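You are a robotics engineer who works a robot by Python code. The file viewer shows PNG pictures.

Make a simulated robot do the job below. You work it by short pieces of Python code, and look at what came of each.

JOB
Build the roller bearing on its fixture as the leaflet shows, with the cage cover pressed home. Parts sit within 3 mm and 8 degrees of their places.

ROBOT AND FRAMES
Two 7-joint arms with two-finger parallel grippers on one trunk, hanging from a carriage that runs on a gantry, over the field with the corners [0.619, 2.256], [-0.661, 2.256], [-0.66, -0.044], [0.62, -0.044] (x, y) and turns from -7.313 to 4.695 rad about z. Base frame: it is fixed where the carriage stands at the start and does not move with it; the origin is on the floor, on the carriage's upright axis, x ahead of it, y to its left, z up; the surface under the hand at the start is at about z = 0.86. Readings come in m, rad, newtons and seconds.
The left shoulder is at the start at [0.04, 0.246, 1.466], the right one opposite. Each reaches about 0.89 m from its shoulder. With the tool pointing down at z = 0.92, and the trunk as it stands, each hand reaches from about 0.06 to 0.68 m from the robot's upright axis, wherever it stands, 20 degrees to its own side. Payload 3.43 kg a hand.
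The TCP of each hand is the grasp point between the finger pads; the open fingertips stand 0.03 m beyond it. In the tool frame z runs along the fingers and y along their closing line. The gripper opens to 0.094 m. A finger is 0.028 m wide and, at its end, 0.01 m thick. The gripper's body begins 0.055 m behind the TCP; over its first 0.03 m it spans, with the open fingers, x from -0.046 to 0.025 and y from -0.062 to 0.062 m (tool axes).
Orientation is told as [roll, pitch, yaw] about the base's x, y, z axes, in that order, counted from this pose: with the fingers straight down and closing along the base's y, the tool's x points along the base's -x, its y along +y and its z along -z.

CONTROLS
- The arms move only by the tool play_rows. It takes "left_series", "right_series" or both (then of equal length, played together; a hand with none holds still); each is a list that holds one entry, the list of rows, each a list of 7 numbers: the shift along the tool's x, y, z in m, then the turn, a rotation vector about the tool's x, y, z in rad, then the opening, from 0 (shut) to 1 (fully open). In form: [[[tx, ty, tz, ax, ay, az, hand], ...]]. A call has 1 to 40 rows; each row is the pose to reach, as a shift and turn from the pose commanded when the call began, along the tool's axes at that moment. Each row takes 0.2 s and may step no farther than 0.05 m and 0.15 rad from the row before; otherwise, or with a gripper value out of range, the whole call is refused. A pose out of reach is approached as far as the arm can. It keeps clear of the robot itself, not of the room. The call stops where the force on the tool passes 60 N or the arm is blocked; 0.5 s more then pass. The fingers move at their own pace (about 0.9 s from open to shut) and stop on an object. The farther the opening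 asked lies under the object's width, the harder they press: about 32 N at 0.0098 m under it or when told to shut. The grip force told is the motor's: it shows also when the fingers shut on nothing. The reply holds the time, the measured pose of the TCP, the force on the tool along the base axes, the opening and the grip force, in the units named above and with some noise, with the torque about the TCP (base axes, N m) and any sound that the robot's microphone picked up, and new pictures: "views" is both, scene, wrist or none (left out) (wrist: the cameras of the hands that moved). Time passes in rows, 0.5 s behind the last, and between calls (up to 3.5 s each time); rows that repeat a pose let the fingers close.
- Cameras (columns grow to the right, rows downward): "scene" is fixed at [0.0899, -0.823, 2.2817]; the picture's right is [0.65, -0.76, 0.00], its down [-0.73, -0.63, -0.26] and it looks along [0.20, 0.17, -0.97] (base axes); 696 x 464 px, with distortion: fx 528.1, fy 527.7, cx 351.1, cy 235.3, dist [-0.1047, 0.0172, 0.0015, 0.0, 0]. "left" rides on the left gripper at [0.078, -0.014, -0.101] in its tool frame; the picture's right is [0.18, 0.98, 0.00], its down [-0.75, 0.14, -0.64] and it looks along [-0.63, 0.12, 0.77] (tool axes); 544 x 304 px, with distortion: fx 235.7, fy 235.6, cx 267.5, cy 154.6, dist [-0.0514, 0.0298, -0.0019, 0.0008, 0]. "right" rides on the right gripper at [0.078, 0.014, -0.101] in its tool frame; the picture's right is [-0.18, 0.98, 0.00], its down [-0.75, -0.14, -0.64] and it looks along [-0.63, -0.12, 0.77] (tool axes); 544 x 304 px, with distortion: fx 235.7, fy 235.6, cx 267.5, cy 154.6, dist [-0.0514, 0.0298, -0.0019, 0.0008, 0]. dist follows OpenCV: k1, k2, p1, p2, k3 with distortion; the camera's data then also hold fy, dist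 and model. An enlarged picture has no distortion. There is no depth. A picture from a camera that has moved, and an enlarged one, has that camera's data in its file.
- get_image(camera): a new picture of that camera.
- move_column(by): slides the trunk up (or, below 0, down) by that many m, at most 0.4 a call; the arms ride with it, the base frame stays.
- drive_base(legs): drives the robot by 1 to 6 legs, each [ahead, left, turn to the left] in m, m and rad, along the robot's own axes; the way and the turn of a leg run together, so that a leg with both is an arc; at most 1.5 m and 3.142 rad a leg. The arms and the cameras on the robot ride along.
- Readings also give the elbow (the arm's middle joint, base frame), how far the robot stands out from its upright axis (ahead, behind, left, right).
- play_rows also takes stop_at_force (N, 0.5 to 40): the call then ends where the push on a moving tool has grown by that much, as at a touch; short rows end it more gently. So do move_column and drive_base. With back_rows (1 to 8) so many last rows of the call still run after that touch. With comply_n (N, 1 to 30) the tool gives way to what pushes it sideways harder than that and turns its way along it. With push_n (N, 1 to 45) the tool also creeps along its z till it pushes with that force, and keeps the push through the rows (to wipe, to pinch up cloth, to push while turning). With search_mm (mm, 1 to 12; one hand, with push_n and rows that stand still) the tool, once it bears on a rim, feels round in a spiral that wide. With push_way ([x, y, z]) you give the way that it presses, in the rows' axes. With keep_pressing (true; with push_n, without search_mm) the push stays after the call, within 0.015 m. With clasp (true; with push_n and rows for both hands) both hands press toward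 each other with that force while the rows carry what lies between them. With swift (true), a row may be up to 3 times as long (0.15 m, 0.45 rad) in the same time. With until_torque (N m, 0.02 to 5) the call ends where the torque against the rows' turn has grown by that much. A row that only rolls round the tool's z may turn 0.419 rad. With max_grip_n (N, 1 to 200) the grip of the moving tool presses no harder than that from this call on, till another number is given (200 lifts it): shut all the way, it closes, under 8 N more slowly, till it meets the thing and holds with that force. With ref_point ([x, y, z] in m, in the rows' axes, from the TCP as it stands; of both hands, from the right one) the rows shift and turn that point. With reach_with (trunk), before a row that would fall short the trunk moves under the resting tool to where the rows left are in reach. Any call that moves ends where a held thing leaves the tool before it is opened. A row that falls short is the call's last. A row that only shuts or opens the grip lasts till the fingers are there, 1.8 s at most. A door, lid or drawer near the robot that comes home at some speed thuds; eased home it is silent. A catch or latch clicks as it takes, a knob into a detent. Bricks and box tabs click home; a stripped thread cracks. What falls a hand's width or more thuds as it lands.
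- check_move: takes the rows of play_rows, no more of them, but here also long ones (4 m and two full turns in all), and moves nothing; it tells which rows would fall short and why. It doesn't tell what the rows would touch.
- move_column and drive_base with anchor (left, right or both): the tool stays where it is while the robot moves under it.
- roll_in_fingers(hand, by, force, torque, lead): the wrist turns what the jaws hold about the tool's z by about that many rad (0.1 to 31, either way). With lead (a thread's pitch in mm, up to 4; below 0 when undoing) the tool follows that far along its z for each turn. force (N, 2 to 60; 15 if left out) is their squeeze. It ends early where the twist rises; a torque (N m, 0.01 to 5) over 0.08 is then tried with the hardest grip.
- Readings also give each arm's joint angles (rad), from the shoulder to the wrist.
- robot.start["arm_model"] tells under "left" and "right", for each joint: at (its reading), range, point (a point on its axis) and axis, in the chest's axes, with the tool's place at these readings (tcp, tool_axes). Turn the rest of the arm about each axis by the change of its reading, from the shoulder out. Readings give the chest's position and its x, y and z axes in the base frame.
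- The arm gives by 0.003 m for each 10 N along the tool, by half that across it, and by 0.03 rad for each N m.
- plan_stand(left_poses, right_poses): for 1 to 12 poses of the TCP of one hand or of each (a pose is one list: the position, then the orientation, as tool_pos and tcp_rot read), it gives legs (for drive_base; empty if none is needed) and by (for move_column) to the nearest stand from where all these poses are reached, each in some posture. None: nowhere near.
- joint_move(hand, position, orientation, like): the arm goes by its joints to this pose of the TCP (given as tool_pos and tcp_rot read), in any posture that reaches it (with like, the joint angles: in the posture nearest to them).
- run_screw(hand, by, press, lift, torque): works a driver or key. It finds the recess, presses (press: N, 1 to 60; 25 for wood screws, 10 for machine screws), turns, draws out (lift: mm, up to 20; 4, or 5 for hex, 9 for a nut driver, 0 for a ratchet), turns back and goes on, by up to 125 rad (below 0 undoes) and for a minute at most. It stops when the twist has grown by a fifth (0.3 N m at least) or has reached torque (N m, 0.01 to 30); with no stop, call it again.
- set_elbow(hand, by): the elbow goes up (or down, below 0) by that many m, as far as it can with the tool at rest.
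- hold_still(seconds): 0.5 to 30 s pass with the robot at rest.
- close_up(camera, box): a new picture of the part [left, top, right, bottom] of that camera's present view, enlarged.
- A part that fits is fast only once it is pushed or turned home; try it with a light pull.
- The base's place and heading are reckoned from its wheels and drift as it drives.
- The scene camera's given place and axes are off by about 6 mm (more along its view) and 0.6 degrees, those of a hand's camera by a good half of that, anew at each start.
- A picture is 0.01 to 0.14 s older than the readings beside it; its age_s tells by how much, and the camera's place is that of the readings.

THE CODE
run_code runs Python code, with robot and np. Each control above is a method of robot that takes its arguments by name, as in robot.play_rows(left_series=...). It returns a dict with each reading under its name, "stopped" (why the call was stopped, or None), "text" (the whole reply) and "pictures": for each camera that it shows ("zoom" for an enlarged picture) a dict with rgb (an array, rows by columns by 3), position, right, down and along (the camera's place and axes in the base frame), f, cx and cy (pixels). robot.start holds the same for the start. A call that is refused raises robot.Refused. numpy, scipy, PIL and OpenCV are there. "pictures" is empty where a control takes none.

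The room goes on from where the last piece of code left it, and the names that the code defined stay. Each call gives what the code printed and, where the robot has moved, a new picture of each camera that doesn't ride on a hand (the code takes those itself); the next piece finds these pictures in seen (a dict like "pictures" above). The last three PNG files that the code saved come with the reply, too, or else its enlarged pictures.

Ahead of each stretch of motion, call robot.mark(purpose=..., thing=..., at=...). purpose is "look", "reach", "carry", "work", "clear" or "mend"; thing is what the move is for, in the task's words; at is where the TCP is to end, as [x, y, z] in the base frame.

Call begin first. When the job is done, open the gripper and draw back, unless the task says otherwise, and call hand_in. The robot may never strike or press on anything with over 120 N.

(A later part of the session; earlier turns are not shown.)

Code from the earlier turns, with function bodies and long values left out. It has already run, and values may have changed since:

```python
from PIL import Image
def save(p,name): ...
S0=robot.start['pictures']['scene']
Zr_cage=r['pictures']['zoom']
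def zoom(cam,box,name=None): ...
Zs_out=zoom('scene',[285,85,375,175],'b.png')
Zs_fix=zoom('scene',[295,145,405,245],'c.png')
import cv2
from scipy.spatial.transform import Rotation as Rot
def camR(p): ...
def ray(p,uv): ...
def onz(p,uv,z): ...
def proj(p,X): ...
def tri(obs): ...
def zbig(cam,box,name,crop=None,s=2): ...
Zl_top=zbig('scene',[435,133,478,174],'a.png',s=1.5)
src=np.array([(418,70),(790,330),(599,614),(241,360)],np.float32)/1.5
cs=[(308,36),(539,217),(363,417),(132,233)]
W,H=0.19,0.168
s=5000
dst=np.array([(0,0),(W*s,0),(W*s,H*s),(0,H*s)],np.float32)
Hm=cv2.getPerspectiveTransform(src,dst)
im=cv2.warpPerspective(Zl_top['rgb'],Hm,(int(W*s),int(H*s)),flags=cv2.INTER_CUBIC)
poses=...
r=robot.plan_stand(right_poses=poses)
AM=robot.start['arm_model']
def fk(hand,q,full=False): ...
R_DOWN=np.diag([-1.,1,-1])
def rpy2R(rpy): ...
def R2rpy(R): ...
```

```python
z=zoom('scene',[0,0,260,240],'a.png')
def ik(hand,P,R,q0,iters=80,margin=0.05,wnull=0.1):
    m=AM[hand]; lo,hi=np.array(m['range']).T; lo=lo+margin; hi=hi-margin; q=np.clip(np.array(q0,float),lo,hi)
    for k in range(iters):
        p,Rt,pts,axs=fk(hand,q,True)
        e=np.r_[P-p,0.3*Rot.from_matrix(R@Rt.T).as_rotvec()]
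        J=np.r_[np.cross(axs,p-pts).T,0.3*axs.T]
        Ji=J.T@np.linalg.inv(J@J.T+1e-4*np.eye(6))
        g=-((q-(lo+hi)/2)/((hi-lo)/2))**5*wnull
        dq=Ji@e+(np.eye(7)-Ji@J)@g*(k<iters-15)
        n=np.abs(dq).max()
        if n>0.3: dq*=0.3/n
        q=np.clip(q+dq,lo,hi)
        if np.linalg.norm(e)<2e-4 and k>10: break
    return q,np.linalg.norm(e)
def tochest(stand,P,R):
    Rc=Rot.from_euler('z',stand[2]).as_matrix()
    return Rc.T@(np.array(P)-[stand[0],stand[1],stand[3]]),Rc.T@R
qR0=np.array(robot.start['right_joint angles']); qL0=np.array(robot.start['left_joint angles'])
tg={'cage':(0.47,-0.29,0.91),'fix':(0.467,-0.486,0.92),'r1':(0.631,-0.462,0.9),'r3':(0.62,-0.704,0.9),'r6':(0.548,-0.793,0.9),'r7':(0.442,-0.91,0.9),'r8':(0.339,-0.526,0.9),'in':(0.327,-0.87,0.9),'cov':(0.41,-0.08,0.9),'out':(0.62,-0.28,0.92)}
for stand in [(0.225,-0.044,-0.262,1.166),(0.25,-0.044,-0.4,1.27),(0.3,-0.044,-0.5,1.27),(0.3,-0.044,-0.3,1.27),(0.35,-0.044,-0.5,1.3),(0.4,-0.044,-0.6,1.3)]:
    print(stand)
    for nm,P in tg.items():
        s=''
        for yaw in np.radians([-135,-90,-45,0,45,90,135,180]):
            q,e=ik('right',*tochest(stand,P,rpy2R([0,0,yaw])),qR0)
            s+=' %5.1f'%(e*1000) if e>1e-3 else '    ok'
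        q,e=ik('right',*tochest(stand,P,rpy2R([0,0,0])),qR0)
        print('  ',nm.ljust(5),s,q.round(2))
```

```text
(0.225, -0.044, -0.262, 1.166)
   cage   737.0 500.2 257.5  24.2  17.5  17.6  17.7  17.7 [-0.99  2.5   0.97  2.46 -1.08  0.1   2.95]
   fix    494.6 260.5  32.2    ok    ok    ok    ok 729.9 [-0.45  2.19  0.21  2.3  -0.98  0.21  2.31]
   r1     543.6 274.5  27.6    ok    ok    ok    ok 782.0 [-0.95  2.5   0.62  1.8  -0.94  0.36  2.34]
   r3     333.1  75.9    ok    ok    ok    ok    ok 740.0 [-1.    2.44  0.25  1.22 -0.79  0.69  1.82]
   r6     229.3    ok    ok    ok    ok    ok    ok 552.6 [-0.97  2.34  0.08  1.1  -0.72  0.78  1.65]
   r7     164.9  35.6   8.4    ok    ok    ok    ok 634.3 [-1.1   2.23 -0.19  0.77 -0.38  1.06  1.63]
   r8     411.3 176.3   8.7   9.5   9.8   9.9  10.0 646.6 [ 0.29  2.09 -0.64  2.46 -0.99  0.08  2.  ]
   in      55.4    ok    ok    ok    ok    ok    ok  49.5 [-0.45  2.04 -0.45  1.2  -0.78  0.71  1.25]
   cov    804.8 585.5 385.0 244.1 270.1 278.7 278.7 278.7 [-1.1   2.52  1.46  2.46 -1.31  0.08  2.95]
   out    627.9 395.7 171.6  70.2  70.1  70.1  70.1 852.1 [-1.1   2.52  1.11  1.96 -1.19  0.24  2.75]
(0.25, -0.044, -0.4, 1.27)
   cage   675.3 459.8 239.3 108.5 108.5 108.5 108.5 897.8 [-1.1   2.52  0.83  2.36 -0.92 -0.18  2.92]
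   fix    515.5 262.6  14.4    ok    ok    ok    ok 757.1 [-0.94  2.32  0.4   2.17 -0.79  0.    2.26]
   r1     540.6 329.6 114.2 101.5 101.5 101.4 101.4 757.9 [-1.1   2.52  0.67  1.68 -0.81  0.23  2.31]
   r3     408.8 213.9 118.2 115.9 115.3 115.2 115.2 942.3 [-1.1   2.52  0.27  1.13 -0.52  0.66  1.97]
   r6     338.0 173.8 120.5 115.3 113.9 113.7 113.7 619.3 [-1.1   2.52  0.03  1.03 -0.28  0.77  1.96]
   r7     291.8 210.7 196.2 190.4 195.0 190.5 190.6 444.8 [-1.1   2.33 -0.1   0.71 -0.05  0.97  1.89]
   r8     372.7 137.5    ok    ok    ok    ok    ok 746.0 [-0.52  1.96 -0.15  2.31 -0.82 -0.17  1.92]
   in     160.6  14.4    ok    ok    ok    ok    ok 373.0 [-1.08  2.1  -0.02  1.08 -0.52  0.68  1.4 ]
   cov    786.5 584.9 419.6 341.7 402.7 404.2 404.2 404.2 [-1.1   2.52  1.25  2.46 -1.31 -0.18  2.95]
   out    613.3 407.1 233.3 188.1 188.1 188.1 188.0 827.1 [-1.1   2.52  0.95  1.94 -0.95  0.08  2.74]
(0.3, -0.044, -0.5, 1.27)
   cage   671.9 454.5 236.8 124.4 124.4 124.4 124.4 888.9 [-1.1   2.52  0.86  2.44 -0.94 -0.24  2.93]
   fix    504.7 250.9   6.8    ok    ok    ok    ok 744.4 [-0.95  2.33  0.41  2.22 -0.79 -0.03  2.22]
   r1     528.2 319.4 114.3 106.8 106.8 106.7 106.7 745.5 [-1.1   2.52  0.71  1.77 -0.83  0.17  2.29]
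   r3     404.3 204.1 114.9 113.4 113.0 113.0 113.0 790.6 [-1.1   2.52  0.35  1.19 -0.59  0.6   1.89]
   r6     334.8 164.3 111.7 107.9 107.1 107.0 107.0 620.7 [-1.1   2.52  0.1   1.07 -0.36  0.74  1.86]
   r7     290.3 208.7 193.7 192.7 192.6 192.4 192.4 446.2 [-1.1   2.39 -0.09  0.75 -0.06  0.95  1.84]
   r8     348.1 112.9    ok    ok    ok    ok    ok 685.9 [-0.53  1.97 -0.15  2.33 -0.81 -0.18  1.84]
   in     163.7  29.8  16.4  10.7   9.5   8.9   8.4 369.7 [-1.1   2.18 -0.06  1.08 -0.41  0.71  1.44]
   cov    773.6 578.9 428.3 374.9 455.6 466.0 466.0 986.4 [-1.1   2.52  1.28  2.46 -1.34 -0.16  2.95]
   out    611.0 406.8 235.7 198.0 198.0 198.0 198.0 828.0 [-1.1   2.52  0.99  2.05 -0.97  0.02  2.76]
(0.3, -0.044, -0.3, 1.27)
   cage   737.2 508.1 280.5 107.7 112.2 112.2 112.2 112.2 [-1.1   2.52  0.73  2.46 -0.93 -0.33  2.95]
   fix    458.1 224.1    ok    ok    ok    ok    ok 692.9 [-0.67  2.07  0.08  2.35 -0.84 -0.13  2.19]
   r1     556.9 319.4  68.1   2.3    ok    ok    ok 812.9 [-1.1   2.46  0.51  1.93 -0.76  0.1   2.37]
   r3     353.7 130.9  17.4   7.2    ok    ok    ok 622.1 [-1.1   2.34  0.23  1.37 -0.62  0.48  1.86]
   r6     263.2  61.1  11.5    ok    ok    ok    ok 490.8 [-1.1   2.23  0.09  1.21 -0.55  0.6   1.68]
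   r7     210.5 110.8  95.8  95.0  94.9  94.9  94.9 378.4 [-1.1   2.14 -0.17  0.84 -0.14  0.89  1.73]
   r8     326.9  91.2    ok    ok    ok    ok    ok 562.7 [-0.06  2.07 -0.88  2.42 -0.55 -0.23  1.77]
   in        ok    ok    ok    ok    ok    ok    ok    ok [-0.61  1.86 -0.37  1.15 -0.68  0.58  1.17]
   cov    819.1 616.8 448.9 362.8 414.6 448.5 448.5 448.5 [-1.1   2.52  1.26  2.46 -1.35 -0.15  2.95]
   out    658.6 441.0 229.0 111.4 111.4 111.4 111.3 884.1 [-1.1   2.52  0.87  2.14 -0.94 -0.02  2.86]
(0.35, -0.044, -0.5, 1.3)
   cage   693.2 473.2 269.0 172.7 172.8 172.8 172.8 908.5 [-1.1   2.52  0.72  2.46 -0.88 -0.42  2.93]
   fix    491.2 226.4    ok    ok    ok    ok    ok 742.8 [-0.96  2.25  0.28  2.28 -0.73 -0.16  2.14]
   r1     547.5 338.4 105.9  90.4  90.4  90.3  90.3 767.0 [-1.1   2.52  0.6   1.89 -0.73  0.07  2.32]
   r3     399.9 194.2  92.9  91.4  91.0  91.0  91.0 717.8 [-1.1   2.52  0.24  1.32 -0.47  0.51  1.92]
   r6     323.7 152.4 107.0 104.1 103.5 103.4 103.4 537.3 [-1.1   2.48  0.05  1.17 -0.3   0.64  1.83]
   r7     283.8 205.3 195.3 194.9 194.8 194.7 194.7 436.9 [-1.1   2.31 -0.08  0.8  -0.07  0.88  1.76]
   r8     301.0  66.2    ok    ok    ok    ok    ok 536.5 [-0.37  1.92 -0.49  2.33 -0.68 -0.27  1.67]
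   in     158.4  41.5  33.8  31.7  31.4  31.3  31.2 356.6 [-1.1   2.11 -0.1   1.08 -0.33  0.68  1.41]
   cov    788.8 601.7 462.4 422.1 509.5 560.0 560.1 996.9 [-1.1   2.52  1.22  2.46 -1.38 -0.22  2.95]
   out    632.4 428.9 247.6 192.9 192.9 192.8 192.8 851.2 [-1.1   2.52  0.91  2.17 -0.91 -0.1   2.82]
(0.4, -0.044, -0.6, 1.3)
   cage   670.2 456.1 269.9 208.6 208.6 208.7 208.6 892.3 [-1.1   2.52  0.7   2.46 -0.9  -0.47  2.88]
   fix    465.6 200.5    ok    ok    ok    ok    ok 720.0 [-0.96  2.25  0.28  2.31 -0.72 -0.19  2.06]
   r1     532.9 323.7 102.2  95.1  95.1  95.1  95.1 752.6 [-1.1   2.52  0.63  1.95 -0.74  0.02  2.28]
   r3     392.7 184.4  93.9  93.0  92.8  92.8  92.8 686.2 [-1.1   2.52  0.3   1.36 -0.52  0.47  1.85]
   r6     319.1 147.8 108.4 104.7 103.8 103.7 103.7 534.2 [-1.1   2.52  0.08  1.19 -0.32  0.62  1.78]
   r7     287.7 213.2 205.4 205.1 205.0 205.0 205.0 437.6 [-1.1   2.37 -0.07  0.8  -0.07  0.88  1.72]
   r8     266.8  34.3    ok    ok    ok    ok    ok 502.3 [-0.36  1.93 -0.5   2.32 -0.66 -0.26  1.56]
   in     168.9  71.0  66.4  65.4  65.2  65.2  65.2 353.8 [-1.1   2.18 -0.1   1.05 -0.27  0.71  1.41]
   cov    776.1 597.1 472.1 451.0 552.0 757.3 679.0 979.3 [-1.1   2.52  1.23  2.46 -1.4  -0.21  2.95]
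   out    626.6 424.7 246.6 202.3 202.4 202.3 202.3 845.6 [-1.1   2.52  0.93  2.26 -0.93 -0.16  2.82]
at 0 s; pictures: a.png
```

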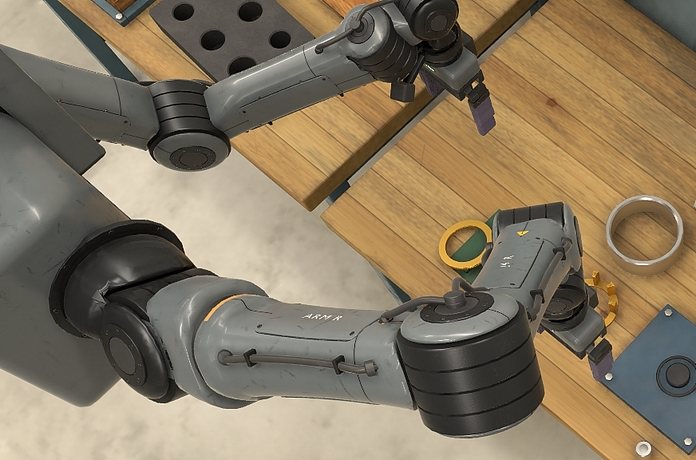

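```python
_M={h:dict(p=np.array(AM[h]['point']),a=np.array(AM[h]['axis'])/np.linalg.norm(AM[h]['axis'],axis=1)[:,None],at=np.array(AM[h]['at']),tcp=np.array(AM[h]['tcp']),T=np.array(AM[h]['tool_axes']).T,rg=np.array(AM[h]['range'])) for h in AM}
def skew(a): return np.array([[0,-a[2],a[1]],[a[2],0,-a[0]],[-a[1],a[0],0]])
for h in _M:
    _M[h]['K']=[skew(a) for a in _M[h]['a']]; _M[h]['K2']=[k@k for k in _M[h]['K']]
I3=np.eye(3)
def fk(hand,q,full=False):
    m=_M[hand]; R=I3; t=np.zeros(3); pts=np.zeros((7,3));axs=np.zeros((7,3)); d=np.asarray(q)-m['at']; s=np.sin(d); c=1-np.cos(d)
    for i in range(7):
        p=m['p'][i]; pts[i]=R@p+t; axs[i]=R@m['a'][i]
        R=R@(I3+s[i]*m['K'][i]+c[i]*m['K2'][i]); t=pts[i]-R@p
    P=R@m['tcp']+t; Rt=R@m['T']
    return (P,Rt,pts,axs) if full else (P,Rt)
def ik(hand,P,R,q0,iters=60,margin=0.06,wnull=0.05):
    lo,hi=_M[hand]['rg'].T; lo=lo+margin; hi=hi-margin; q=np.clip(np.array(q0,float),lo,hi)
    for k in range(iters):
        p,Rt,pts,axs=fk(hand,q,True)
        e=np.r_[P-p,0.3*cv2.Rodrigues(R@Rt.T)[0].ravel()]
        if np.linalg.norm(e)<2e-4 and k>3: break
        J=np.r_[np.cross(axs,p-pts).T,0.3*axs.T]
        g=-((q-(lo+hi)/2)/((hi-lo)/2))**5*wnull*(k<iters-15)
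        free=np.ones(7)
        for _ in range(4):
            Jf=J*free
            Ji=Jf.T@np.linalg.inv(Jf@Jf.T+3e-4*np.eye(6))
            dq=Ji@e+(np.eye(7)-Ji@Jf)@(g*free)
            bad=((q<=lo+1e-9)&(dq<0))|((q>=hi-1e-9)&(dq>0))
            if not bad.any(): break
            free[bad]=0
        n=np.abs(dq).max()
        if n>0.25: dq*=0.25/n
        q=np.clip(q+dq,lo,hi)
    return q,np.linalg.norm(e)
def table(stand,hand='right',tg=tg,q0=None):
    print(stand)
    q0=(qR0 if hand=='right' else qL0) if q0 is None else q0
    for nm,P in tg.items():
        s=''
        qq,e=ik(hand,*tochest(stand,P,rpy2R([0,0,0.5])),q0)
        for yaw in np.radians([-90,-45,0,45,90,135,180]):
            q,e=ik(hand,*tochest(stand,P,rpy2R([0,0,yaw])),qq)
            s+=' %5.1f'%(e*1000) if e>1e-3 else '    ok'
        el=Rot.from_euler('z',stand[2]).apply(fk(hand,qq,True)[2][3])+[stand[0],stand[1],stand[3]]
        print('  ',nm.ljust(5),s,qq.round(2),el.round(2))
for stand in [(0,0,0,1.466),(0.225,-0.044,-0.262,1.166),(0.25,-0.044,0,1.25),(0.3,-0.044,-0.15,1.27),(0.35,-0.044,0,1.3),(0.2,-0.044,0,1.3),(0.2,-0.044,-0.3,1.35)]:
    table(stand)
```

```text
12.5 212.3 [-1.09  2.51 -0.03  1.57 -0.08  0.25  2.  ] [ 0.3  -0.45  1.56]
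   r3     281.8 242.0 248.5 245.2 245.2 246.1 250.1 [-1.09  2.22 -0.03  1.26 -0.24  0.45  1.68] [ 0.24 -0.52  1.53]
   r6     256.1 233.3 235.4 236.5 237.9 230.0 234.4 [-1.09  2.12 -0.12  1.17 -0.26  0.52  1.47] [ 0.21 -0.54  1.52]
   r7     233.6 227.1 234.0 234.0 233.6 227.9 233.2 [-1.09  1.86 -0.    1.02 -0.45  0.57  1.12] [ 0.14 -0.57  1.48]
   r8        ok  94.4  90.4  90.4  92.6  85.0  86.7 [-1.09  2.11 -0.16  1.71 -0.23  0.09  1.63] [ 0.2  -0.54  1.52]
   in     156.9 158.1 163.2 161.3 154.8 161.5 160.6 [-1.09  1.84 -0.26  1.09 -0.14  0.56  1.29] [ 0.13 -0.58  1.48]
   cov    401.7 296.0 241.4 242.4 241.8 242.4 242.1 [-1.09  2.51  0.5   2.22 -0.53 -0.14  2.37] [ 0.3  -0.44  1.57]
   out    401.1 248.8 214.0 213.9 214.1 214.8 214.0 [-1.09  2.51  0.38  1.76 -0.49  0.13  2.1 ] [ 0.3  -0.44  1.57]
(0.225, -0.044, -0.262, 1.166)
   cage   113.0 143.9  15.6   9.3   9.3   9.3   9.3 [-1.09  2.47  1.07  2.45 -1.17  0.11  2.51] [ 0.4  -0.54  1.28]
   fix    157.2  15.8    ok    ok    ok    ok    ok [-0.42  2.28  0.12  2.31 -0.86  0.23  1.83] [ 0.25 -0.57  1.36]
   r1     168.6  20.3    ok    ok    ok    ok    ok [-0.94  2.51  0.6   1.8  -0.92  0.36  1.85] [ 0.39 -0.54  1.31]
   r3      52.5    ok    ok    ok    ok    ok    ok [-0.97  2.49  0.14  1.25 -0.65  0.73  1.42] [ 0.38 -0.55  1.29]
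   r6        ok    ok    ok    ok    ok    ok    ok [-0.95  2.37 -0.01  1.13 -0.61  0.81  1.23] [ 0.35 -0.58  1.28]
   r7       8.2    ok    ok    ok    ok    ok    ok [-1.09  2.24 -0.23  0.78 -0.32  1.06  1.18] [ 0.32 -0.6   1.23]
   r8      97.7   3.4   3.4   3.5   3.5   3.5   3.4 [ 0.99  1.84 -1.09  2.45 -1.41  0.04  1.46] [ 0.07 -0.6   1.21]
   in        ok    ok    ok    ok    ok    ok    ok [-0.48  2.1  -0.54  1.24 -0.61  0.75  0.86] [ 0.22 -0.61  1.29]
   cov    372.6 268.3 170.4 162.5 162.5 162.5 162.5 [-1.09  2.51  1.17  2.45 -0.92  0.28  2.64] [ 0.41 -0.53  1.29]
   out    274.6 127.8  43.5  43.5  43.5  43.5  43.5 [-1.09  2.51  1.07  2.08 -1.12  0.22  2.22] [ 0.41 -0.53  1.29]
(0.25, -0.044, 0, 1.25)
   cage    65.3 103.4  52.7  51.9  51.9  52.0  52.0 [-1.09  2.45  0.5   2.45 -0.8  -0.19  2.52] [ 0.54 -0.49  1.35]
   fix    103.3    ok    ok    ok    ok    ok    ok [-0.05  2.13 -0.69  2.44 -0.67 -0.1   1.7 ] [ 0.32 -0.59  1.41]
   r1     133.0  17.7    ok    ok    ok    ok    ok [-0.78  2.23  0.12  2.04 -0.7   0.11  1.9 ] [ 0.46 -0.55  1.38]
   r3      21.4    ok    ok    ok    ok    ok    ok [-0.7   2.07 -0.2   1.47 -0.64  0.46  1.34] [ 0.41 -0.59  1.35]
   r6        ok    ok    ok    ok    ok    ok    ok [-0.56  1.96 -0.44  1.29 -0.61  0.57  1.12] [ 0.38 -0.61  1.33]
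   r7        ok    ok    ok    ok    ok    ok    ok [-0.73  1.82 -0.54  0.85 -0.43  0.87  0.95] [ 0.36 -0.62  1.28]
   r8      30.8    ok    ok    ok    ok    ok    ok [ 1.29  2.31 -1.86  2.45 -1.1  -0.25  1.12] [ 0.09 -0.56  1.3 ]
   in        ok    ok    ok    ok    ok    ok    ok [-0.03  1.95 -1.43  1.26 -0.14  0.69  1.04] [ 0.3  -0.62  1.35]
   cov    372.6 259.5 180.9 214.8 171.8 171.8 171.8 [-1.09  2.51  0.93  2.45 -0.83  0.18  2.94] [ 0.55 -0.47  1.37]
   out     62.4 132.8    ok    ok    ok    ok    ok [-1.01  2.5   0.6   2.23 -0.83  0.02  2.44] [ 0.54 -0.48  1.38]
(0.3, -0.044, -0.15, 1.27)
   cage    53.7 120.3  59.4  59.4  59.4  59.4  59.4 [-1.09  2.51  0.44  2.45 -0.67 -0.2   2.36] [ 0.53 -0.52  1.37]
   fix     91.7    ok    ok    ok    ok    ok    ok [-0.28  2.06 -0.45  2.43 -0.71 -0.18  1.66] [ 0.32 -0.61  1.4 ]
   r1     123.4  26.3    ok    ok    ok    ok    ok [-0.94  2.35  0.26  2.05 -0.66  0.06  1.91] [ 0.48 -0.56  1.39]
   r3      39.9    ok    ok    ok    ok    ok    ok [-0.89  2.17 -0.04  1.49 -0.57  0.43  1.37] [ 0.43 -0.6   1.37]
   r6        ok    ok    ok    ok    ok    ok    ok [-0.83  2.05 -0.19  1.31 -0.55  0.54  1.14] [ 0.39 -0.61  1.35]
   r7        ok    ok    ok    ok    ok    ok    ok [-1.06  1.92 -0.25  0.87 -0.34  0.84  1.01] [ 0.36 -0.63  1.3 ]
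   r8      17.5    ok    ok    ok    ok    ok    ok [-0.04  2.18 -1.23  2.45 -0.25 -0.24  1.18] [ 0.28 -0.59  1.44]
   in        ok    ok    ok    ok    ok    ok    ok [-0.23  1.91 -1.08  1.24 -0.29  0.65  0.9 ] [ 0.29 -0.62  1.35]
   cov    367.1 267.4 213.9 213.5 213.5 213.5 213.5 [-1.09  2.51  0.7   2.45 -0.63  0.08  2.5 ] [ 0.54 -0.52  1.38]
   out     48.7 157.2  25.5  25.5  25.5  25.5  25.5 [-1.09  2.51  0.7   2.28 -0.85 -0.05  2.38] [ 0.54 -0.52  1.38]
(0.35, -0.044, 0, 1.3)
   cage    74.7  76.7  68.7  68.7  68.7  68.7  84.2 [-1.09  1.7   0.1   2.45 -0.7  -0.53  1.72] [ 0.44 -0.63  1.29]
   fix     55.9   2.8   2.8   2.8   2.8   2.8   2.8 [ 1.81  2.28 -2.19  2.45 -1.41 -0.43  1.25] [ 0.2  -0.56  1.23]
   r1      95.6   3.2    ok    ok    ok    ok    ok [-0.73  2.05 -0.09  2.22 -0.65 -0.16  1.81] [ 0.52 -0.59  1.39]
   r3        ok    ok    ok    ok    ok    ok    ok [-0.4   1.95 -0.6   1.64 -0.54  0.29  1.26] [ 0.46 -0.61  1.39]
   r6        ok    ok    ok    ok    ok    ok    ok [-0.29  1.91 -0.9   1.42 -0.39  0.46  1.11] [ 0.43 -0.62  1.38]
   r7        ok    ok    ok    ok    ok    ok    ok [-0.26  1.71 -1.14  0.9  -0.23  0.8   0.96] [ 0.41 -0.63  1.31]
   r8        ok    ok    ok    ok    ok    ok    ok [-0.03  2.08 -1.77  2.38  0.21 -0.27  0.91] [ 0.39 -0.6   1.44]
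   in        ok    ok    ok    ok    ok    ok    ok [ 0.08  1.81 -1.86  1.15  0.25  0.65  1.16] [ 0.38 -0.63  1.35]
   cov     39.5 292.5 246.6 292.7 246.2 246.2 246.2 [-1.09  2.51  0.77  2.45 -0.71  0.19  2.94] [ 0.65 -0.47  1.41]
   out     15.6 106.3  16.1   9.4   9.4   9.4   9.3 [-1.09  2.51  0.44  2.45 -0.7  -0.29  2.52] [ 0.65 -0.48  1.4 ]
(0.2, -0.044, 0, 1.3)
   cage     9.5  99.1  10.9   9.9   9.9   9.9   9.9 [-1.09  2.51  0.38  2.43 -0.65 -0.3   2.47] [ 0.5  -0.48  1.4 ]
   fix     95.3    ok    ok    ok    ok    ok    ok [-0.47  2.02 -0.31  2.25 -0.68 -0.12  1.73] [ 0.33 -0.6   1.41]
   r1     102.0  32.7    ok    ok    ok    ok    ok [-1.05  2.34  0.25  1.81 -0.6   0.16  1.91] [ 0.46 -0.53  1.39]
   r3      70.3   2.5   2.5   2.5   2.5   2.5   2.5 [-1.09  2.22 -0.09  1.27 -0.34  0.56  1.56] [ 0.43 -0.56  1.37]
   r6      19.6    ok    ok    ok    ok    ok    ok [-1.09  2.05 -0.15  1.1  -0.35  0.66  1.35] [ 0.39 -0.59  1.34]
   r7      25.4  23.1  22.8  22.8  22.8  23.1  23.1 [-1.09  1.84 -0.21  0.84 -0.36  0.81  1.07] [ 0.33 -0.62  1.31]
   r8      33.3    ok    ok    ok    ok    ok    ok [-0.19  2.09 -1.05  2.34 -0.28 -0.23  1.39] [ 0.28 -0.6   1.44]
   in        ok    ok    ok    ok    ok    ok    ok [-0.25  1.81 -1.1   1.13 -0.26  0.66  1.02] [ 0.27 -0.63  1.35]
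   cov    366.2 245.0 168.9 164.7 164.7 164.7 164.7 [-1.09  2.51  0.66  2.45 -0.63 -0.07  2.61] [ 0.5  -0.48  1.41]
   out     30.0 137.2  27.4  27.4  27.4  27.4  27.4 [-1.09  2.51  0.55  2.06 -0.73  0.03  2.31] [ 0.5  -0.48  1.41]
(0.2, -0.044, -0.3, 1.35)
   cage   249.8 140.0  96.5  96.5  96.5  96.5  96.4 [-1.09  2.51  0.47  2.31 -0.57 -0.17  2.12] [ 0.36 -0.55  1.45]
   fix     79.9  29.1   7.8   7.8   7.8   7.8   7.8 [-1.09  2.51  0.19  2.01 -0.44 -0.01  1.85] [ 0.35 -0.56  1.45]
   r1     246.7 113.5 103.0 103.0 103.0 103.0 103.0 [-1.09  2.51  0.39  1.82 -0.51  0.14  1.83] [ 0.36 -0.55  1.45]
   r3     178.7 104.0 104.0 104.0 104.0 104.0 104.0 [-1.09  2.51  0.04  1.44 -0.27  0.41  1.64] [ 0.35 -0.56  1.45]
   r6     138.5 103.9 101.6 102.2 102.4 101.6 102.0 [-1.09  2.3   0.09  1.29 -0.47  0.51  1.33] [ 0.3  -0.59  1.43]
   r7     112.0 110.7 110.7 110.0 108.5 106.4 108.8 [-1.09  2.22 -0.23  1.15 -0.13  0.66  1.34] [ 0.27 -0.61  1.41]
   r8      35.6    ok    ok    ok    ok    ok    ok [-1.    2.1  -0.    2.13 -0.5  -0.22  1.49] [ 0.23 -0.62  1.42]
   in      42.8  44.5  44.3  43.5  44.5  43.2  43.9 [-1.09  1.99 -0.07  1.16 -0.4   0.56  1.  ] [ 0.2  -0.63  1.38]
   cov    362.7 264.6 231.2 231.2 231.2 231.2 231.1 [-1.09  2.51  0.62  2.45 -0.53 -0.1   2.28] [ 0.36 -0.55  1.46]
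   out    315.3 182.1 148.2 148.2 148.2 148.2 148.1 [-1.09  2.51  0.62  2.08 -0.61  0.02  2.06] [ 0.36 -0.55  1.46]
at 0 s; pictures: none, as the robot has not moved
```

```python
import time
rng=np.random.default_rng(0)
def allik(hand,P,R,n=25,margin=0.06):
    lo,hi=_M[hand]['rg'].T; out=[]
    for i in range(n):
        q,e=ik(hand,P,R,rng.uniform(lo,hi),iters=50,margin=margin)
        if e<1e-3: out.append(q)
    return out
def marg(hand,q):
    lo,hi=_M[hand]['rg'].T; return np.minimum(q-lo,hi-q)[:6].min()
def elbow(hand,stand,q): return Rot.from_euler('z',stand[2]).apply(fk(hand,q,True)[2][3])+[stand[0],stand[1],stand[3]]
t=time.time()
for stand in [(0.2,-0.044,0,1.25),(0.25,-0.044,0.0,1.35)]:
    print(stand)
    for nm,P in tg.items():
        sols=allik('right',*tochest(stand,P,rpy2R([0,0,0.3])))
        sols.sort(key=lambda q:elbow('right',stand,q)[2])
        print(' ',nm,len(sols))
        for q in sols[::max(1,len(sols)//4)]: print('      ',q.round(2),elbow('right',stand,q).round(2))
print(time.time()-t)
```

```text
(0.2, -0.044, 0, 1.25)
  cage 0
  fix 16
       [ 1.68  1.7  -1.91  2.29 -1.41 -0.16  1.85] [ 0.23 -0.63  1.24]
       [ 0.91  1.7  -1.21  2.3  -1.3  -0.13  1.86] [ 0.24 -0.63  1.27]
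       [ 1.74 -0.22  1.96  2.3   1.2  -0.11  2.38] [ 0.57 -0.25  1.29]
       [ 1.87 -0.15  2.08  2.31  1.03 -0.08  2.35] [ 0.57 -0.26  1.34]
  r1 13
       [ 1.58  1.2  -1.84  1.8  -1.31 -0.06  1.86] [ 0.39 -0.6   1.24]
       [ 1.74 -0.31  2.05  1.83  1.12  0.05  2.93] [ 0.57 -0.21  1.29]
       [-1.08  2.08  0.62  1.84 -1.02  0.09  1.97] [ 0.41 -0.58  1.31]
       [ 2.05 -0.06  2.49  1.88  0.61  0.23  2.71] [ 0.55 -0.29  1.39]
       [-0.86  2.5   0.02  1.9  -0.44  0.26  2.22] [ 0.47 -0.49  1.4 ]
  r3 13
       [ 0.43  0.42  0.75  1.36 -0.04 -1.95 -1.1 ] [ 0.39 -0.45  0.99]
       [1.77 0.42 2.15 1.22 1.   0.39 2.71] [ 0.54 -0.45  1.29]
       [-0.95  2.08  0.11  1.28 -0.76  0.51  1.49] [ 0.39 -0.58  1.32]
       [2.04 0.59 2.5  1.34 0.42 0.6  2.3 ] [ 0.49 -0.49  1.35]
       [-1.04  2.49 -0.54  1.35  0.22  0.63  2.17] [ 0.48 -0.51  1.36]
  r6 14
       [ 0.41  0.56  0.93  1.21 -0.07 -1.89 -1.27] [ 0.37 -0.49  1.01]
       [ 1.07  1.37 -1.21  0.83 -1.41  0.02  0.71] [ 0.33 -0.62  1.21]
       [ 1.25  1.39 -1.48  0.86 -1.36  0.1   0.76] [ 0.33 -0.62  1.22]
       [ 1.93  1.35 -2.46  0.98 -1.15  0.36  0.94] [ 0.34 -0.62  1.26]
       [-0.86  1.97 -0.07  1.13 -0.73  0.61  1.28] [ 0.36 -0.6   1.31]
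  r7 11
       [ 0.39  0.86  1.07  0.78  0.03 -1.71 -1.58] [ 0.33 -0.57  1.07]
       [ 0.38  0.87  1.12  0.77 -0.21 -1.7  -1.38] [ 0.33 -0.57  1.07]
       [ 0.38  0.89  1.14  0.75 -0.32 -1.7  -1.29] [ 0.32 -0.57  1.08]
       [ 0.39  0.94  1.17  0.66 -0.59 -1.67 -1.05] [ 0.32 -0.58  1.09]
       [ 1.34  1.22 -2.44  0.27 -0.98  0.98  0.68] [ 0.37 -0.6   1.2 ]
       [-1.09  1.88 -0.27  0.75 -0.32  0.94  1.31] [ 0.34 -0.62  1.27]
  r8 14
       [ 1.55  0.16  1.91  2.4   1.35 -0.26  1.88] [ 0.57 -0.37  1.23]
       [ 1.2   2.12 -1.74  2.41 -1.09 -0.22  1.49] [ 0.1  -0.59  1.3 ]
       [ 0.51  2.13 -1.37  2.43 -0.69 -0.17  1.55] [ 0.17 -0.59  1.39]
       [-0.63  2.49 -0.98  2.43  0.23 -0.14  1.71] [ 0.4  -0.52  1.44]
       [ 2.82  0.8   2.12  2.43 -0.08 -0.14  1.65] [ 0.32 -0.55  1.45]
  in 14
       [ 0.14  0.66  1.42  1.23 -0.14 -1.9  -1.62] [ 0.28 -0.52  1.  ]
       [1.41 1.03 1.87 0.87 1.39 0.04 2.5 ] [ 0.39 -0.6   1.22]
       [-1.08  2.05 -1.15  1.12  0.84  0.55  2.04] [ 0.36 -0.6   1.3 ]
       [-0.7   2.01 -1.16  1.2   0.41  0.68  1.72] [ 0.33 -0.61  1.33]
       [ 2.87  1.19  1.95  1.23 -0.11  0.71  1.34] [ 0.28 -0.62  1.34]
  cov 2
       [ 1.59  0.1  -1.92  2.36 -1.3  -0.23 -2.79] [ 0.58 -0.29  1.25]
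       [ 1.78  0.01 -2.06  2.37 -1.08 -0.19 -2.75] [ 0.58 -0.27  1.3 ]
  out 7
       [ 1.55  0.85 -1.75  2.   -1.4  -0.09  2.41] [ 0.49 -0.53  1.24]
       [ 1.55  0.85 -1.75  2.   -1.4  -0.09  2.41] [ 0.49 -0.53  1.24]
       [ 1.56  0.85 -1.76  2.   -1.39 -0.09  2.41] [ 0.49 -0.53  1.24]
       [ 1.61  0.85 -1.82  2.   -1.35 -0.07  2.42] [ 0.49 -0.52  1.25]
       [ 1.62  0.84 -1.85  2.01 -1.34 -0.07  2.42] [ 0.49 -0.52  1.25]
       [-1.09  2.51  0.69  2.05 -0.89  0.1   2.55] [ 0.5  -0.48  1.36]
       [-1.09  2.51  0.69  2.05 -0.89  0.1   2.55] [ 0.5  -0.48  1.36]
(0.25, -0.044, 0.0, 1.35)
  cage 9
       [-0.64 -0.17  0.13  2.41 -0.3  -1.77 -0.22] [ 0.12 -0.24  1.06]
       [-0.62  0.26 -0.2   2.41  0.45 -1.77 -0.42] [ 0.12 -0.37  1.06]
       [-0.39  0.64 -0.61  2.39  1.14 -1.83 -0.59] [ 0.21 -0.48  1.08]
       [-0.23  0.76 -0.83  2.38  1.38 -1.87 -0.63] [ 0.25 -0.51  1.09]
       [ 1.54  0.88 -2.39  2.4  -0.94 -0.59  2.59] [ 0.52 -0.54  1.32]
  fix 14
       [-0.14 -0.34  0.94  2.25 -0.24 -1.91 -1.05] [ 0.26 -0.2   1.02]
       [-0.39 -0.07  0.58  2.25  0.45 -1.92 -1.29] [ 0.19 -0.28  1.03]
       [-0.46  0.09  0.43  2.24  0.77 -1.95 -1.4 ] [ 0.17 -0.33  1.04]
       [-0.96  1.24  0.48  2.2  -1.26 -0.45  1.6 ] [ 0.23 -0.61  1.27]
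       [ 1.07  1.69 -1.78  2.23 -0.95 -0.36  1.69] [ 0.28 -0.63  1.35]
  r1 12
       [ 0.   -0.03  0.5   1.89 -0.08 -1.88 -0.72] [ 0.32 -0.3   1.01]
       [-0.05  0.28  0.1   1.84  0.88 -1.94 -1.24] [ 0.31 -0.39  1.02]
       [ 0.46  1.14 -0.74  1.75 -1.4  -0.42  1.66] [ 0.38 -0.59  1.22]
       [ 1.01  1.24 -1.47  1.79 -1.18 -0.26  1.76] [ 0.41 -0.6   1.28]
  r3 12
       [ 0.37  0.49  0.48  1.06  1.32 -1.8  -2.25] [ 0.42 -0.46  1.09]
       [ 0.37  1.21 -0.46  1.06 -1.34 -0.25  0.87] [ 0.36 -0.6   1.24]
       [1.5  0.44 2.17 1.18 1.01 0.14 2.73] [ 0.58 -0.46  1.31]
       [ 1.67  1.29 -2.42  1.23 -0.85  0.26  1.29] [ 0.41 -0.61  1.34]
  r6 11
       [ 0.27  0.48  1.06  1.14 -0.14 -1.69 -1.29] [ 0.38 -0.47  1.08]
       [ 0.3   0.57  1.18  1.   -0.9  -1.67 -0.64] [ 0.38 -0.5   1.1 ]
       [ 0.27  0.79  0.97  0.72 -1.39 -1.39 -0.07] [ 0.37 -0.55  1.14]
       [ 0.53  1.37 -0.95  0.89 -1.14  0.12  0.75] [ 0.35 -0.62  1.28]
       [ 0.75  1.4  -1.28  0.92 -1.07  0.2   0.82] [ 0.36 -0.62  1.29]
       [1.67 0.86 2.5  1.07 0.64 0.48 2.27] [ 0.5  -0.56  1.35]
  r7 13
       [ 0.35  0.86  1.17  0.54  0.28 -1.44 -1.89] [ 0.37 -0.57  1.17]
       [ 0.58  1.01  1.14  0.18  0.64 -1.21 -2.25] [ 0.39 -0.59  1.23]
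       [ 0.29  1.09  1.01  0.17 -0.64 -1.21 -1.01] [ 0.34 -0.6   1.23]
       [ 0.81  1.23 -2.06  0.27 -0.62  0.95  0.91] [ 0.38 -0.6   1.24]
       [ 1.01  1.31 -2.34  0.48 -0.42  0.91  1.12] [ 0.37 -0.61  1.27]
  r8 17
       [-0.33 -0.33  1.04  2.26  0.5  -1.84 -1.85] [ 0.2  -0.21  1.03]
       [-0.6  -0.05  0.68  2.22  1.19 -1.92 -2.08] [ 0.12 -0.29  1.06]
       [ 1.48  2.16 -2.31  2.24 -0.85 -0.43  1.17] [ 0.12 -0.58  1.34]
       [ 0.58  1.92 -1.79  2.26 -0.39 -0.35  1.33] [ 0.24 -0.62  1.42]
       [ 2.78  1.18  2.02  2.26 -0.06 -0.33  1.45] [ 0.34 -0.61  1.44]
  in 20
       [ 0.04  0.61  1.55  1.04 -0.28 -1.66 -1.58] [ 0.3  -0.51  1.09]
       [ 0.01  0.66  1.61  0.97 -0.63 -1.64 -1.27] [ 0.29 -0.52  1.1 ]
       [-0.75  1.22  0.58  0.66 -1.24  0.    0.14] [ 0.24 -0.61  1.26]
       [-1.06  1.77 -0.79  1.03  0.35  0.61  1.63] [ 0.34 -0.63  1.35]
  cov 6
       [-0.05  0.45 -1.24  2.26  0.38 -1.83  0.61] [ 0.29 -0.41  1.03]
       [ 0.16  0.47 -1.5   2.24  0.75 -1.86  0.48] [ 0.34 -0.42  1.04]
       [-0.59 -0.15 -0.41  2.21 -1.23 -1.93  1.18] [ 0.13 -0.23  1.06]
       [ 1.32 -0.   -2.14  2.21 -1.25 -0.53 -2.82] [ 0.61 -0.26  1.25]
       [ 1.59 -0.23 -2.35  2.24 -0.9  -0.43 -2.71] [ 0.62 -0.19  1.33]
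       [ 1.66 -0.29 -2.39  2.24 -0.8  -0.41 -2.68] [ 0.61 -0.17  1.35]
  out 8
       [-0.14  0.06 -0.09  2.08  0.14 -1.94 -0.33] [ 0.27 -0.31  1.01]
       [-0.13 -0.16  0.14  2.08 -0.38 -1.95 -0.11] [ 0.28 -0.24  1.01]
       [-0.12  0.17 -0.2   2.07  0.38 -1.95 -0.44] [ 0.28 -0.34  1.01]
       [ 1.09  0.89 -1.52  1.99 -1.39 -0.4   2.33] [ 0.5  -0.53  1.24]
2.7427127361297607
at 0 s; pictures: none, as the robot has not moved
```

```python
tg1={'cage':(0.47,-0.33),'fix':(0.467,-0.486),'fixn':(0.425,-0.486),'fixl':(0.44,-0.455),'r1':(0.631,-0.462),'r3':(0.62,-0.704),'r6':(0.548,-0.793),'r7':(0.442,-0.91),'r8':(0.339,-0.526),'in':(0.327,-0.87)}
res=[]
t=time.time()
for x in (0.1,0.15,0.2,0.25):
  for h in (-0.2,-0.1,0,0.1,0.2,0.3):
    for cz in (1.15,1.2,1.25,1.3):
        stand=(x,-0.044,h,cz); best=0
        for mg in (0.03,0.08,0.13,0.18,0.23):
            ok=True
            for nm,P in tg1.items():
                for zz in (0.90,0.97):
                    q,e=ik('right',*tochest(stand,(*P,zz),rpy2R([0,0,0.8])),qR0,margin=mg)
                    if e>1e-3: ok=False;break
                if not ok:break
            if not ok:break
            best=mg
        res.append((best,stand,nm,zz,round(e,4)))
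res.sort(key=lambda r:(-r[0],r[4]))
for r in res[:15]: print(r)
print(time.time()-t)
```

```text
(0.08, (0.1, -0.044, 0.1, 1.15), 'r8', 0.9, np.float64(0.0026))
(0.03, (0.15, -0.044, -0.1, 1.15), 'r8', 0.97, np.float64(0.0012))
(0.03, (0.1, -0.044, 0.2, 1.2), 'cage', 0.97, np.float64(0.0023))
(0.03, (0.15, -0.044, 0, 1.15), 'cage', 0.9, np.float64(0.0028))
(0.03, (0.1, -0.044, 0.2, 1.15), 'cage', 0.97, np.float64(0.0045))
(0.03, (0.15, -0.044, 0, 1.2), 'cage', 0.97, np.float64(0.0056))
(0, (0.2, -0.044, -0.2, 1.15), 'r8', 0.97, np.float64(0.0014))
(0, (0.2, -0.044, -0.1, 1.3), 'cage', 0.9, np.float64(0.0015))
(0, (0.15, -0.044, -0.2, 1.15), 'r3', 0.97, np.float64(0.0016))
(0, (0.1, -0.044, -0.1, 1.2), 'r1', 0.9, np.float64(0.002))
(0, (0.25, -0.044, -0.1, 1.3), 'cage', 0.9, np.float64(0.002))
(0, (0.1, -0.044, 0, 1.15), 'r7', 0.9, np.float64(0.0023))
(0, (0.15, -0.044, 0.2, 1.3), 'cage', 0.97, np.float64(0.003))
(0, (0.1, -0.044, -0.1, 1.15), 'r3', 0.9, np.float64(0.0031))
(0, (0.15, -0.044, 0.1, 1.25), 'cage', 0.97, np.float64(0.0032))
1.4669854640960693
at 0 s; pictures: none, as the robot has not moved
```

```python
def search(hand,tgs,q0,xs,ys,hs,czs,yaw=0.8,zs=(0.90,0.97),top=10):
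    res=[]
    for x in xs:
     for y in ys:
      for h in hs:
        for cz in czs:
            stand=(x,y,h,cz); best=0
            for mg in (0.03,0.08,0.13,0.18,0.23,0.3):
                ok=True
                for nm,P in tgs.items():
                    for zz in zs:
                        q,e=ik(hand,*tochest(stand,(*P,zz),rpy2R([0,0,yaw])),q0,margin=mg)
                        if e>1e-3: ok=False;break
                    if not ok:break
                if not ok:break
                best=mg
            res.append((best,stand,nm,zz,float(round(e,4))))
    res.sort(key=lambda r:(-r[0],r[4]))
    for r in res[:top]: print(r)
    return res
qB=np.array([-0.14,0.1,0.94,1.8,0,-1.7,-1.05])
tg2=dict(tg1); tg2['cov']=(0.41,-0.1); tg2['out']=(0.6,-0.3)
print('bent all'); search('right',tg2,qB,(0.2,0.25,0.3,0.35,0.4),(-0.044,),(-0.4,-0.2,0,0.2),(1.35,1.38,1.41,1.44),yaw=0)
tg3={k:v for k,v in tg1.items() if k!='cage'}
print('straight rollers'); _=search('right',tg3,np.array([-0.4,2.05,-0.5,1.8,-0.6,0.2,1.3]),(0.1,0.15,0.2,0.25,0.3,0.35,0.4),(-0.044,),(-0.2,-0.1,0,0.1,0.2,0.3),(1.2,1.25,1.3,1.33,1.36,1.39),top=16)
```

```text
bent all
(0, (0.4, -0.044, 0, 1.44), 'cage', 0.97, 0.0011)
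(0, (0.3, -0.044, 0, 1.41), 'cage', 0.97, 0.0012)
(0, (0.35, -0.044, -0.2, 1.41), 'cage', 0.97, 0.0015)
(0, (0.25, -0.044, -0.2, 1.38), 'fix', 0.97, 0.0019)
(0, (0.2, -0.044, 0, 1.38), 'fix', 0.97, 0.0021)
(0, (0.2, -0.044, 0.2, 1.38), 'r1', 0.97, 0.0021)
(0, (0.3, -0.044, -0.4, 1.38), 'fix', 0.97, 0.0023)
(0, (0.25, -0.044, 0, 1.38), 'r1', 0.97, 0.0027)
(0, (0.35, -0.044, -0.4, 1.38), 'r1', 0.97, 0.0027)
(0, (0.3, -0.044, -0.2, 1.38), 'r1', 0.97, 0.0029)
straight rollers
(0.08, (0.15, -0.044, 0.3, 1.3), 'fixl', 0.97, 0.0104)
(0.03, (0.1, -0.044, 0.3, 1.2), 'r8', 0.97, 0.0016)
(0.03, (0.25, -0.044, 0.1, 1.36), 'fixl', 0.97, 0.0021)
(0.03, (0.2, -0.044, 0.2, 1.33), 'fixl', 0.97, 0.0029)
(0.03, (0.4, -0.044, 0.2, 1.39), 'fixl', 0.97, 0.004)
(0.03, (0.1, -0.044, 0.2, 1.2), 'r8', 0.97, 0.0043)
(0.03, (0.25, -0.044, 0.2, 1.36), 'fixl', 0.97, 0.0055)
(0.03, (0.3, -0.044, 0.2, 1.39), 'fixl', 0.97, 0.0064)
(0.03, (0.15, -0.044, 0.2, 1.25), 'fixl', 0.97, 0.0074)
(0.03, (0.35, -0.044, 0.2, 1.39), 'fixl', 0.97, 0.0087)
(0.03, (0.4, -0.044, 0.1, 1.39), 'fixl', 0.97, 0.0119)
(0.03, (0.35, -0.044, 0.1, 1.39), 'fixl', 0.97, 0.014)
(0.03, (0.15, -0.044, 0, 1.2), 'r8', 0.97, 0.0155)
(0, (0.2, -0.044, 0.3, 1.33), 'fixl', 0.97, 0.001)
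(0, (0.25, -0.044, -0.2, 1.36), 'fix', 0.9, 0.001)
(0, (0.35, -0.044, -0.1, 1.36), 'fixn', 0.97, 0.001)
at 0 s; pictures: none, as the robot has not moved
```

```python
def best_sol(hand,stand,P,yaw,n=12):
    sols=allik(hand,*tochest(stand,P,rpy2R([0,0,yaw])),n=n,margin=0.08)
    return sols
for stand in [(0.1,-0.044,-0.8,1.2),(0.15,-0.044,-0.8,1.3),(0.15,-0.044,-0.8,1.42),(0.2,-0.044,-0.6,1.2),(0.2,-0.044,-0.9,1.42)]:
    print(stand)
    h=stand[2]; lat=np.array([-np.sin(h),np.cos(h),0])
    for nm,P in [('fix',(0.467,-0.486,0.91)),('out',(0.62,-0.28,0.9)),('cov',(0.41,-0.08,0.9))]:
        for hand,sg in (('left',1),('right',-1)):
            s=best_sol(hand,stand,np.array(P)+sg*0.075*lat*(nm!='cov'),h)
            print('  ',nm,hand,len(s))
            seenf=set()
            for q in s:
                f=(q[5]<-1.2,q[1]>1.57,q[2]>0)
                if f not in seenf: seenf.add(f); print('        ',q.round(2),elbow(hand,stand,q).round(2))
```

```text
(0.1, -0.044, -0.8, 1.2)
   fix left 3
         [ 1.85  0.   -2.2   1.2  -1.07  0.48  2.8 ] [ 0.52 -0.16  1.28]
   fix right 2
         [ 1.67  0.3  -1.83  1.26 -1.38  0.16  2.53] [ 0.13 -0.53  1.22]
   out left 1
         [ 1.67  0.75 -1.83  1.55 -1.38  0.08  2.37] [0.64 0.05 1.22]
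   out right 0
   cov left 0
   cov right 0
(0.15, -0.044, -0.8, 1.3)
   fix left 3
         [ 1.38  0.01 -1.67  1.01 -1.38 -0.11  2.57] [ 0.57 -0.16  1.23]
   fix right 3
         [ 1.38  0.44 -1.66  1.34 -1.37 -0.13  2.46] [ 0.14 -0.55  1.24]
   out left 3
         [ 1.41  0.72 -1.75  1.58 -1.29 -0.13  2.43] [0.69 0.04 1.25]
   out right 2
         [ 1.53 -0.26 -2.05  0.99 -1.15  0.22  2.88] [ 0.31 -0.39  1.27]
   cov left 0
   cov right 0
(0.15, -0.044, -0.8, 1.42)
   fix left 6
         [ 1.26 -0.15 -2.    0.7  -1.09  0.07  2.5 ] [ 0.52 -0.18  1.31]
         [ 0.5  -0.31 -0.43  0.92  0.62 -1.49 -0.1 ] [ 0.39 -0.11  1.16]
   fix right 5
         [ 0.43 -0.12 -0.29  1.14  0.95 -1.59 -0.64] [ 0.15 -0.33  1.13]
   out left 4
         [ 0.36 -0.02 -0.21  1.22  1.37 -1.62 -1.17] [ 0.45 -0.02  1.11]
         [ 0.33  0.01  0.22  1.26 -1.25 -1.64  1.04] [0.46 0.01 1.11]
         [ 0.75  0.55 -0.97  1.22 -1.39 -0.65  1.96] [0.62 0.05 1.21]
   out right 5
         [ 0.52 -0.32 -0.55  0.87 -0.24 -1.46  0.86] [ 0.21 -0.29  1.16]
         [ 0.92 -0.32 -0.98  0.42 -1.09 -0.91  1.87] [ 0.28 -0.34  1.24]
   cov left 2
         [-0.53 -0.05 -0.    2.12 -1.22 -1.62  1.2 ] [0.24 0.19 1.11]
   cov right 2
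         [ 0.15 -0.27 -1.44  1.31  1.36 -1.68  0.09] [ 0.12 -0.2   1.11]
(0.2, -0.044, -0.6, 1.2)
   fix left 0
   fix right 3
         [-0.97  2.46  0.62  1.9  -0.92  0.26  2.66] [ 0.18 -0.57  1.33]
         [ 1.85  0.86 -2.03  1.85 -1.29  0.11  2.54] [ 0.15 -0.6   1.25]
   out left 2
         [ 1.66  0.46 -1.8   1.72 -1.37  0.05  2.82] [0.7  0.06 1.22]
   out right 0
   cov left 0
   cov right 2
         [ 2.   -0.32 -1.89  2.12 -0.98  0.12 -2.3 ] [ 0.41 -0.32  1.32]
(0.2, -0.044, -0.9, 1.42)
   fix left 3
         [ 0.38 -0.18 -0.43  1.17  0.01 -1.59  0.46] [ 0.45 -0.09  1.12]
   fix right 6
         [ 0.27 -0.06 -0.19  1.38 -0.08 -1.65  0.29] [ 0.13 -0.3   1.1 ]
         [ 1.41  0.28 -2.17  1.27 -0.91  0.03  2.62] [ 0.18 -0.53  1.35]
   out left 6
         [ 0.04 -0.01  0.05  1.64 -0.08 -1.68  0.03] [0.44 0.04 1.08]
         [ 1.48  0.6  -2.31  1.58 -0.78 -0.09  2.55] [ 0.73 -0.04  1.37]
         [ 0.04  0.01 -0.01  1.64  0.14 -1.68 -0.13] [0.45 0.05 1.08]
   out right 5
         [ 0.58 -0.26 -0.67  0.86 -1.03 -1.38  1.72] [ 0.24 -0.32  1.16]
         [ 1.08 -0.26 -1.7   0.75 -1.22 -0.32  2.56] [ 0.3  -0.37  1.27]
   cov left 2
         [-0.41  0.54 -0.92  2.2   0.83 -1.52  0.19] [0.47 0.25 1.13]
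   cov right 5
         [ 0.01 -0.04 -1.27  1.64 -0.01 -1.68  1.28] [ 0.07 -0.21  1.08]
         [ 0.92 -0.32 -1.95  1.46 -1.36 -0.6  -2.87] [ 0.29 -0.33  1.22]
at 0 s; pictures: none, as the robot has not moved
```

```python
tgB={k:v for k,v in tg1.items() if k not in('r7','fixl','cage')}
print('bent w/o r7'); _=search('right',tgB,qB,(0.2,0.25,0.3,0.35,0.4,0.45,0.5),(-0.044,),(-0.8,-0.6,-0.4,-0.2,0),(1.38,1.40,1.42,1.44,1.466),yaw=0,top=14,zs=(0.90,0.965))
def zrange(hand,stand,P,q0,yaw=0,mg=0.05):
    zs=[z for z in np.arange(0.86,1.1,0.01) if ik(hand,*tochest(stand,(*P,z),rpy2R([0,0,yaw])),q0,margin=mg)[1]<1e-3]
    return (round(float(min(zs)),2),round(float(max(zs)),2)) if zs else None
for stand in [(0.4,-0.044,-0.3,1.42),(0.45,-0.044,-0.4,1.42),(0.35,-0.044,-0.3,1.42)]:
    print(stand,{k:zrange('right',stand,P,qB) for k,P in tg2.items()})
```

```text
bent w/o r7
(0.23, (0.3, -0.044, -0.4, 1.466), 'fix', 0.965, 0.0034)
(0.18, (0.25, -0.044, -0.2, 1.44), 'fix', 0.965, 0.0037)
(0.18, (0.2, -0.044, 0, 1.44), 'fix', 0.965, 0.004)
(0.18, (0.3, -0.044, -0.4, 1.44), 'fix', 0.965, 0.0042)
(0.18, (0.5, -0.044, -0.6, 1.44), 'r1', 0.965, 0.0045)
(0.18, (0.35, -0.044, -0.6, 1.44), 'fix', 0.965, 0.0051)
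(0.18, (0.25, -0.044, -0.2, 1.466), 'r8', 0.9, 0.0067)
(0.18, (0.4, -0.044, -0.6, 1.44), 'r1', 0.965, 0.007)
(0.18, (0.4, -0.044, -0.4, 1.44), 'r1', 0.965, 0.0071)
(0.18, (0.35, -0.044, -0.4, 1.44), 'r1', 0.965, 0.0072)
(0.18, (0.3, -0.044, -0.2, 1.44), 'r1', 0.965, 0.0073)
(0.18, (0.45, -0.044, -0.6, 1.44), 'r1', 0.965, 0.0073)
(0.13, (0.2, -0.044, 0, 1.466), 'r8', 0.9, 0.0025)
(0.13, (0.45, -0.044, -0.4, 1.44), 'fixn', 0.9, 0.0025)
(0.4, -0.044, -0.3, 1.42) {'cage': (0.86, 0.96), 'fix': (0.86, 1.02), 'fixn': (0.86, 1.02), 'fixl': (0.87, 1.0), 'r1': (0.86, 0.99), 'r3': (0.86, 1.02), 'r6': (0.86, 1.05), 'r7': (0.91, 1.1), 'r8': (0.86, 1.01), 'in': (0.86, 1.09), 'cov': (0.86, 1.02), 'out': (0.86, 1.01)}
(0.45, -0.044, -0.4, 1.42) {'cage': (0.86, 0.95), 'fix': (0.86, 1.02), 'fixn': (0.86, 1.02), 'fixl': (0.87, 1.0), 'r1': (0.86, 1.0), 'r3': (0.86, 1.02), 'r6': (0.86, 1.05), 'r7': (0.91, 1.1), 'r8': (0.86, 1.01), 'in': (0.86, 1.09), 'cov': (0.86, 0.95), 'out': (0.86, 1.02)}
(0.35, -0.044, -0.3, 1.42) {'cage': (0.86, 0.98), 'fix': (0.86, 1.01), 'fixn': (0.86, 1.02), 'fixl': (0.86, 1.02), 'r1': (0.86, 0.99), 'r3': (0.86, 1.04), 'r6': (0.86, 1.06), 'r7': (0.92, 1.1), 'r8': (0.86, 1.01), 'in': (0.86, 1.09), 'cov': (0.86, 1.02), 'out': (0.86, 1.0)}
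at 0 s; pictures: none, as the robot has not moved
```

```python
pr=[(229,262),(178,232),(173,170),(222,112),(300,95),(352,131)]
ps=[(201,260),(244,293),(249,343)]
def fitcirc(P):
    P=np.asarray(P)[:,:2]; A=np.c_[2*P,np.ones(len(P))]; s=np.linalg.lstsq(A,(P**2).sum(1),rcond=None)[0]
    c=s[:2]; r=np.sqrt(s[2]+c@c); return c,r,np.degrees(np.arctan2(*(P-c).T[::-1])),np.linalg.norm(P-c,axis=1)-r
for z in (0.895,0.90,0.905):
    print(fitcirc(onz(Zr_cage,pr,z))); print(fitcirc(onz(Zs_out,ps,z)))
print(tri([(Zr_cage,(229,262)),(Zs_out,(201,260))]),tri([(Zr_cage,(178,232)),(Zs_out,(244,293))]),tri([(Zr_cage,(173,170)),(Zs_out,(249,343))]))
im=cv2.resize(S0['rgb'][0:260,0:300],None,fx=3,fy=3,interpolation=cv2.INTER_CUBIC)
for (x,y),col in [((0,0),(255,0,0)),((0,-0.12),(0,255,0)),((-0.09,-0.12),(0,0,255)),((0.1,0),(255,255,0))]:
  for z in np.arange(0.9,1.55,0.1):
    u=(proj(S0,[x,y,z])*3).astype(int); cv2.circle(im,tuple(u),3,col,-1); cv2.putText(im,'%.1f'%z,tuple(u),0,0.4,col)
Image.fromarray(im).save('a.png')
```

```text
(array([ 0.4739, -0.2902]), np.float64(0.04214162812446915), array([ -18.8291,  -63.9543, -110.2988, -154.5348,  160.6442,  117.0287]), array([ 0.0002, -0.0002, -0.0002,  0.0002,  0.0001, -0.0002]))
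(array([ 0.4683, -0.2907]), np.float64(0.04216183148222455), array([ 23.8277, -21.3259, -64.5317]), array([-0., -0., -0.]))
(array([ 0.4709, -0.2917]), np.float64(0.04152552245013473), array([ -18.8291,  -63.9543, -110.2988, -154.5348,  160.6442,  117.0287]), array([ 0.0002, -0.0002, -0.0002,  0.0002,  0.0001, -0.0002]))
(array([ 0.467 , -0.2926]), np.float64(0.0420098093019283), array([ 23.8277, -21.3259, -64.5317]), array([0., 0., 0.]))
(array([ 0.4679, -0.2932]), np.float64(0.04090941677580021), array([ -18.8291,  -63.9543, -110.2988, -154.5348,  160.6442,  117.0287]), array([ 0.0002, -0.0002, -0.0002,  0.0002,  0.0001, -0.0002]))
(array([ 0.4656, -0.2945]), np.float64(0.041857787121639754), array([ 23.8277, -21.3259, -64.5317]), array([-0., -0., -0.]))
(array([ 0.4881, -0.3042,  0.9409]), array([0.012, 0.012])) (array([ 0.5013, -0.3172,  0.8941]), array([0.012, 0.012])) (array([ 0.5011, -0.3116,  0.829 ]), array([0.007, 0.007]))
at 0 s; pictures: a.png
```

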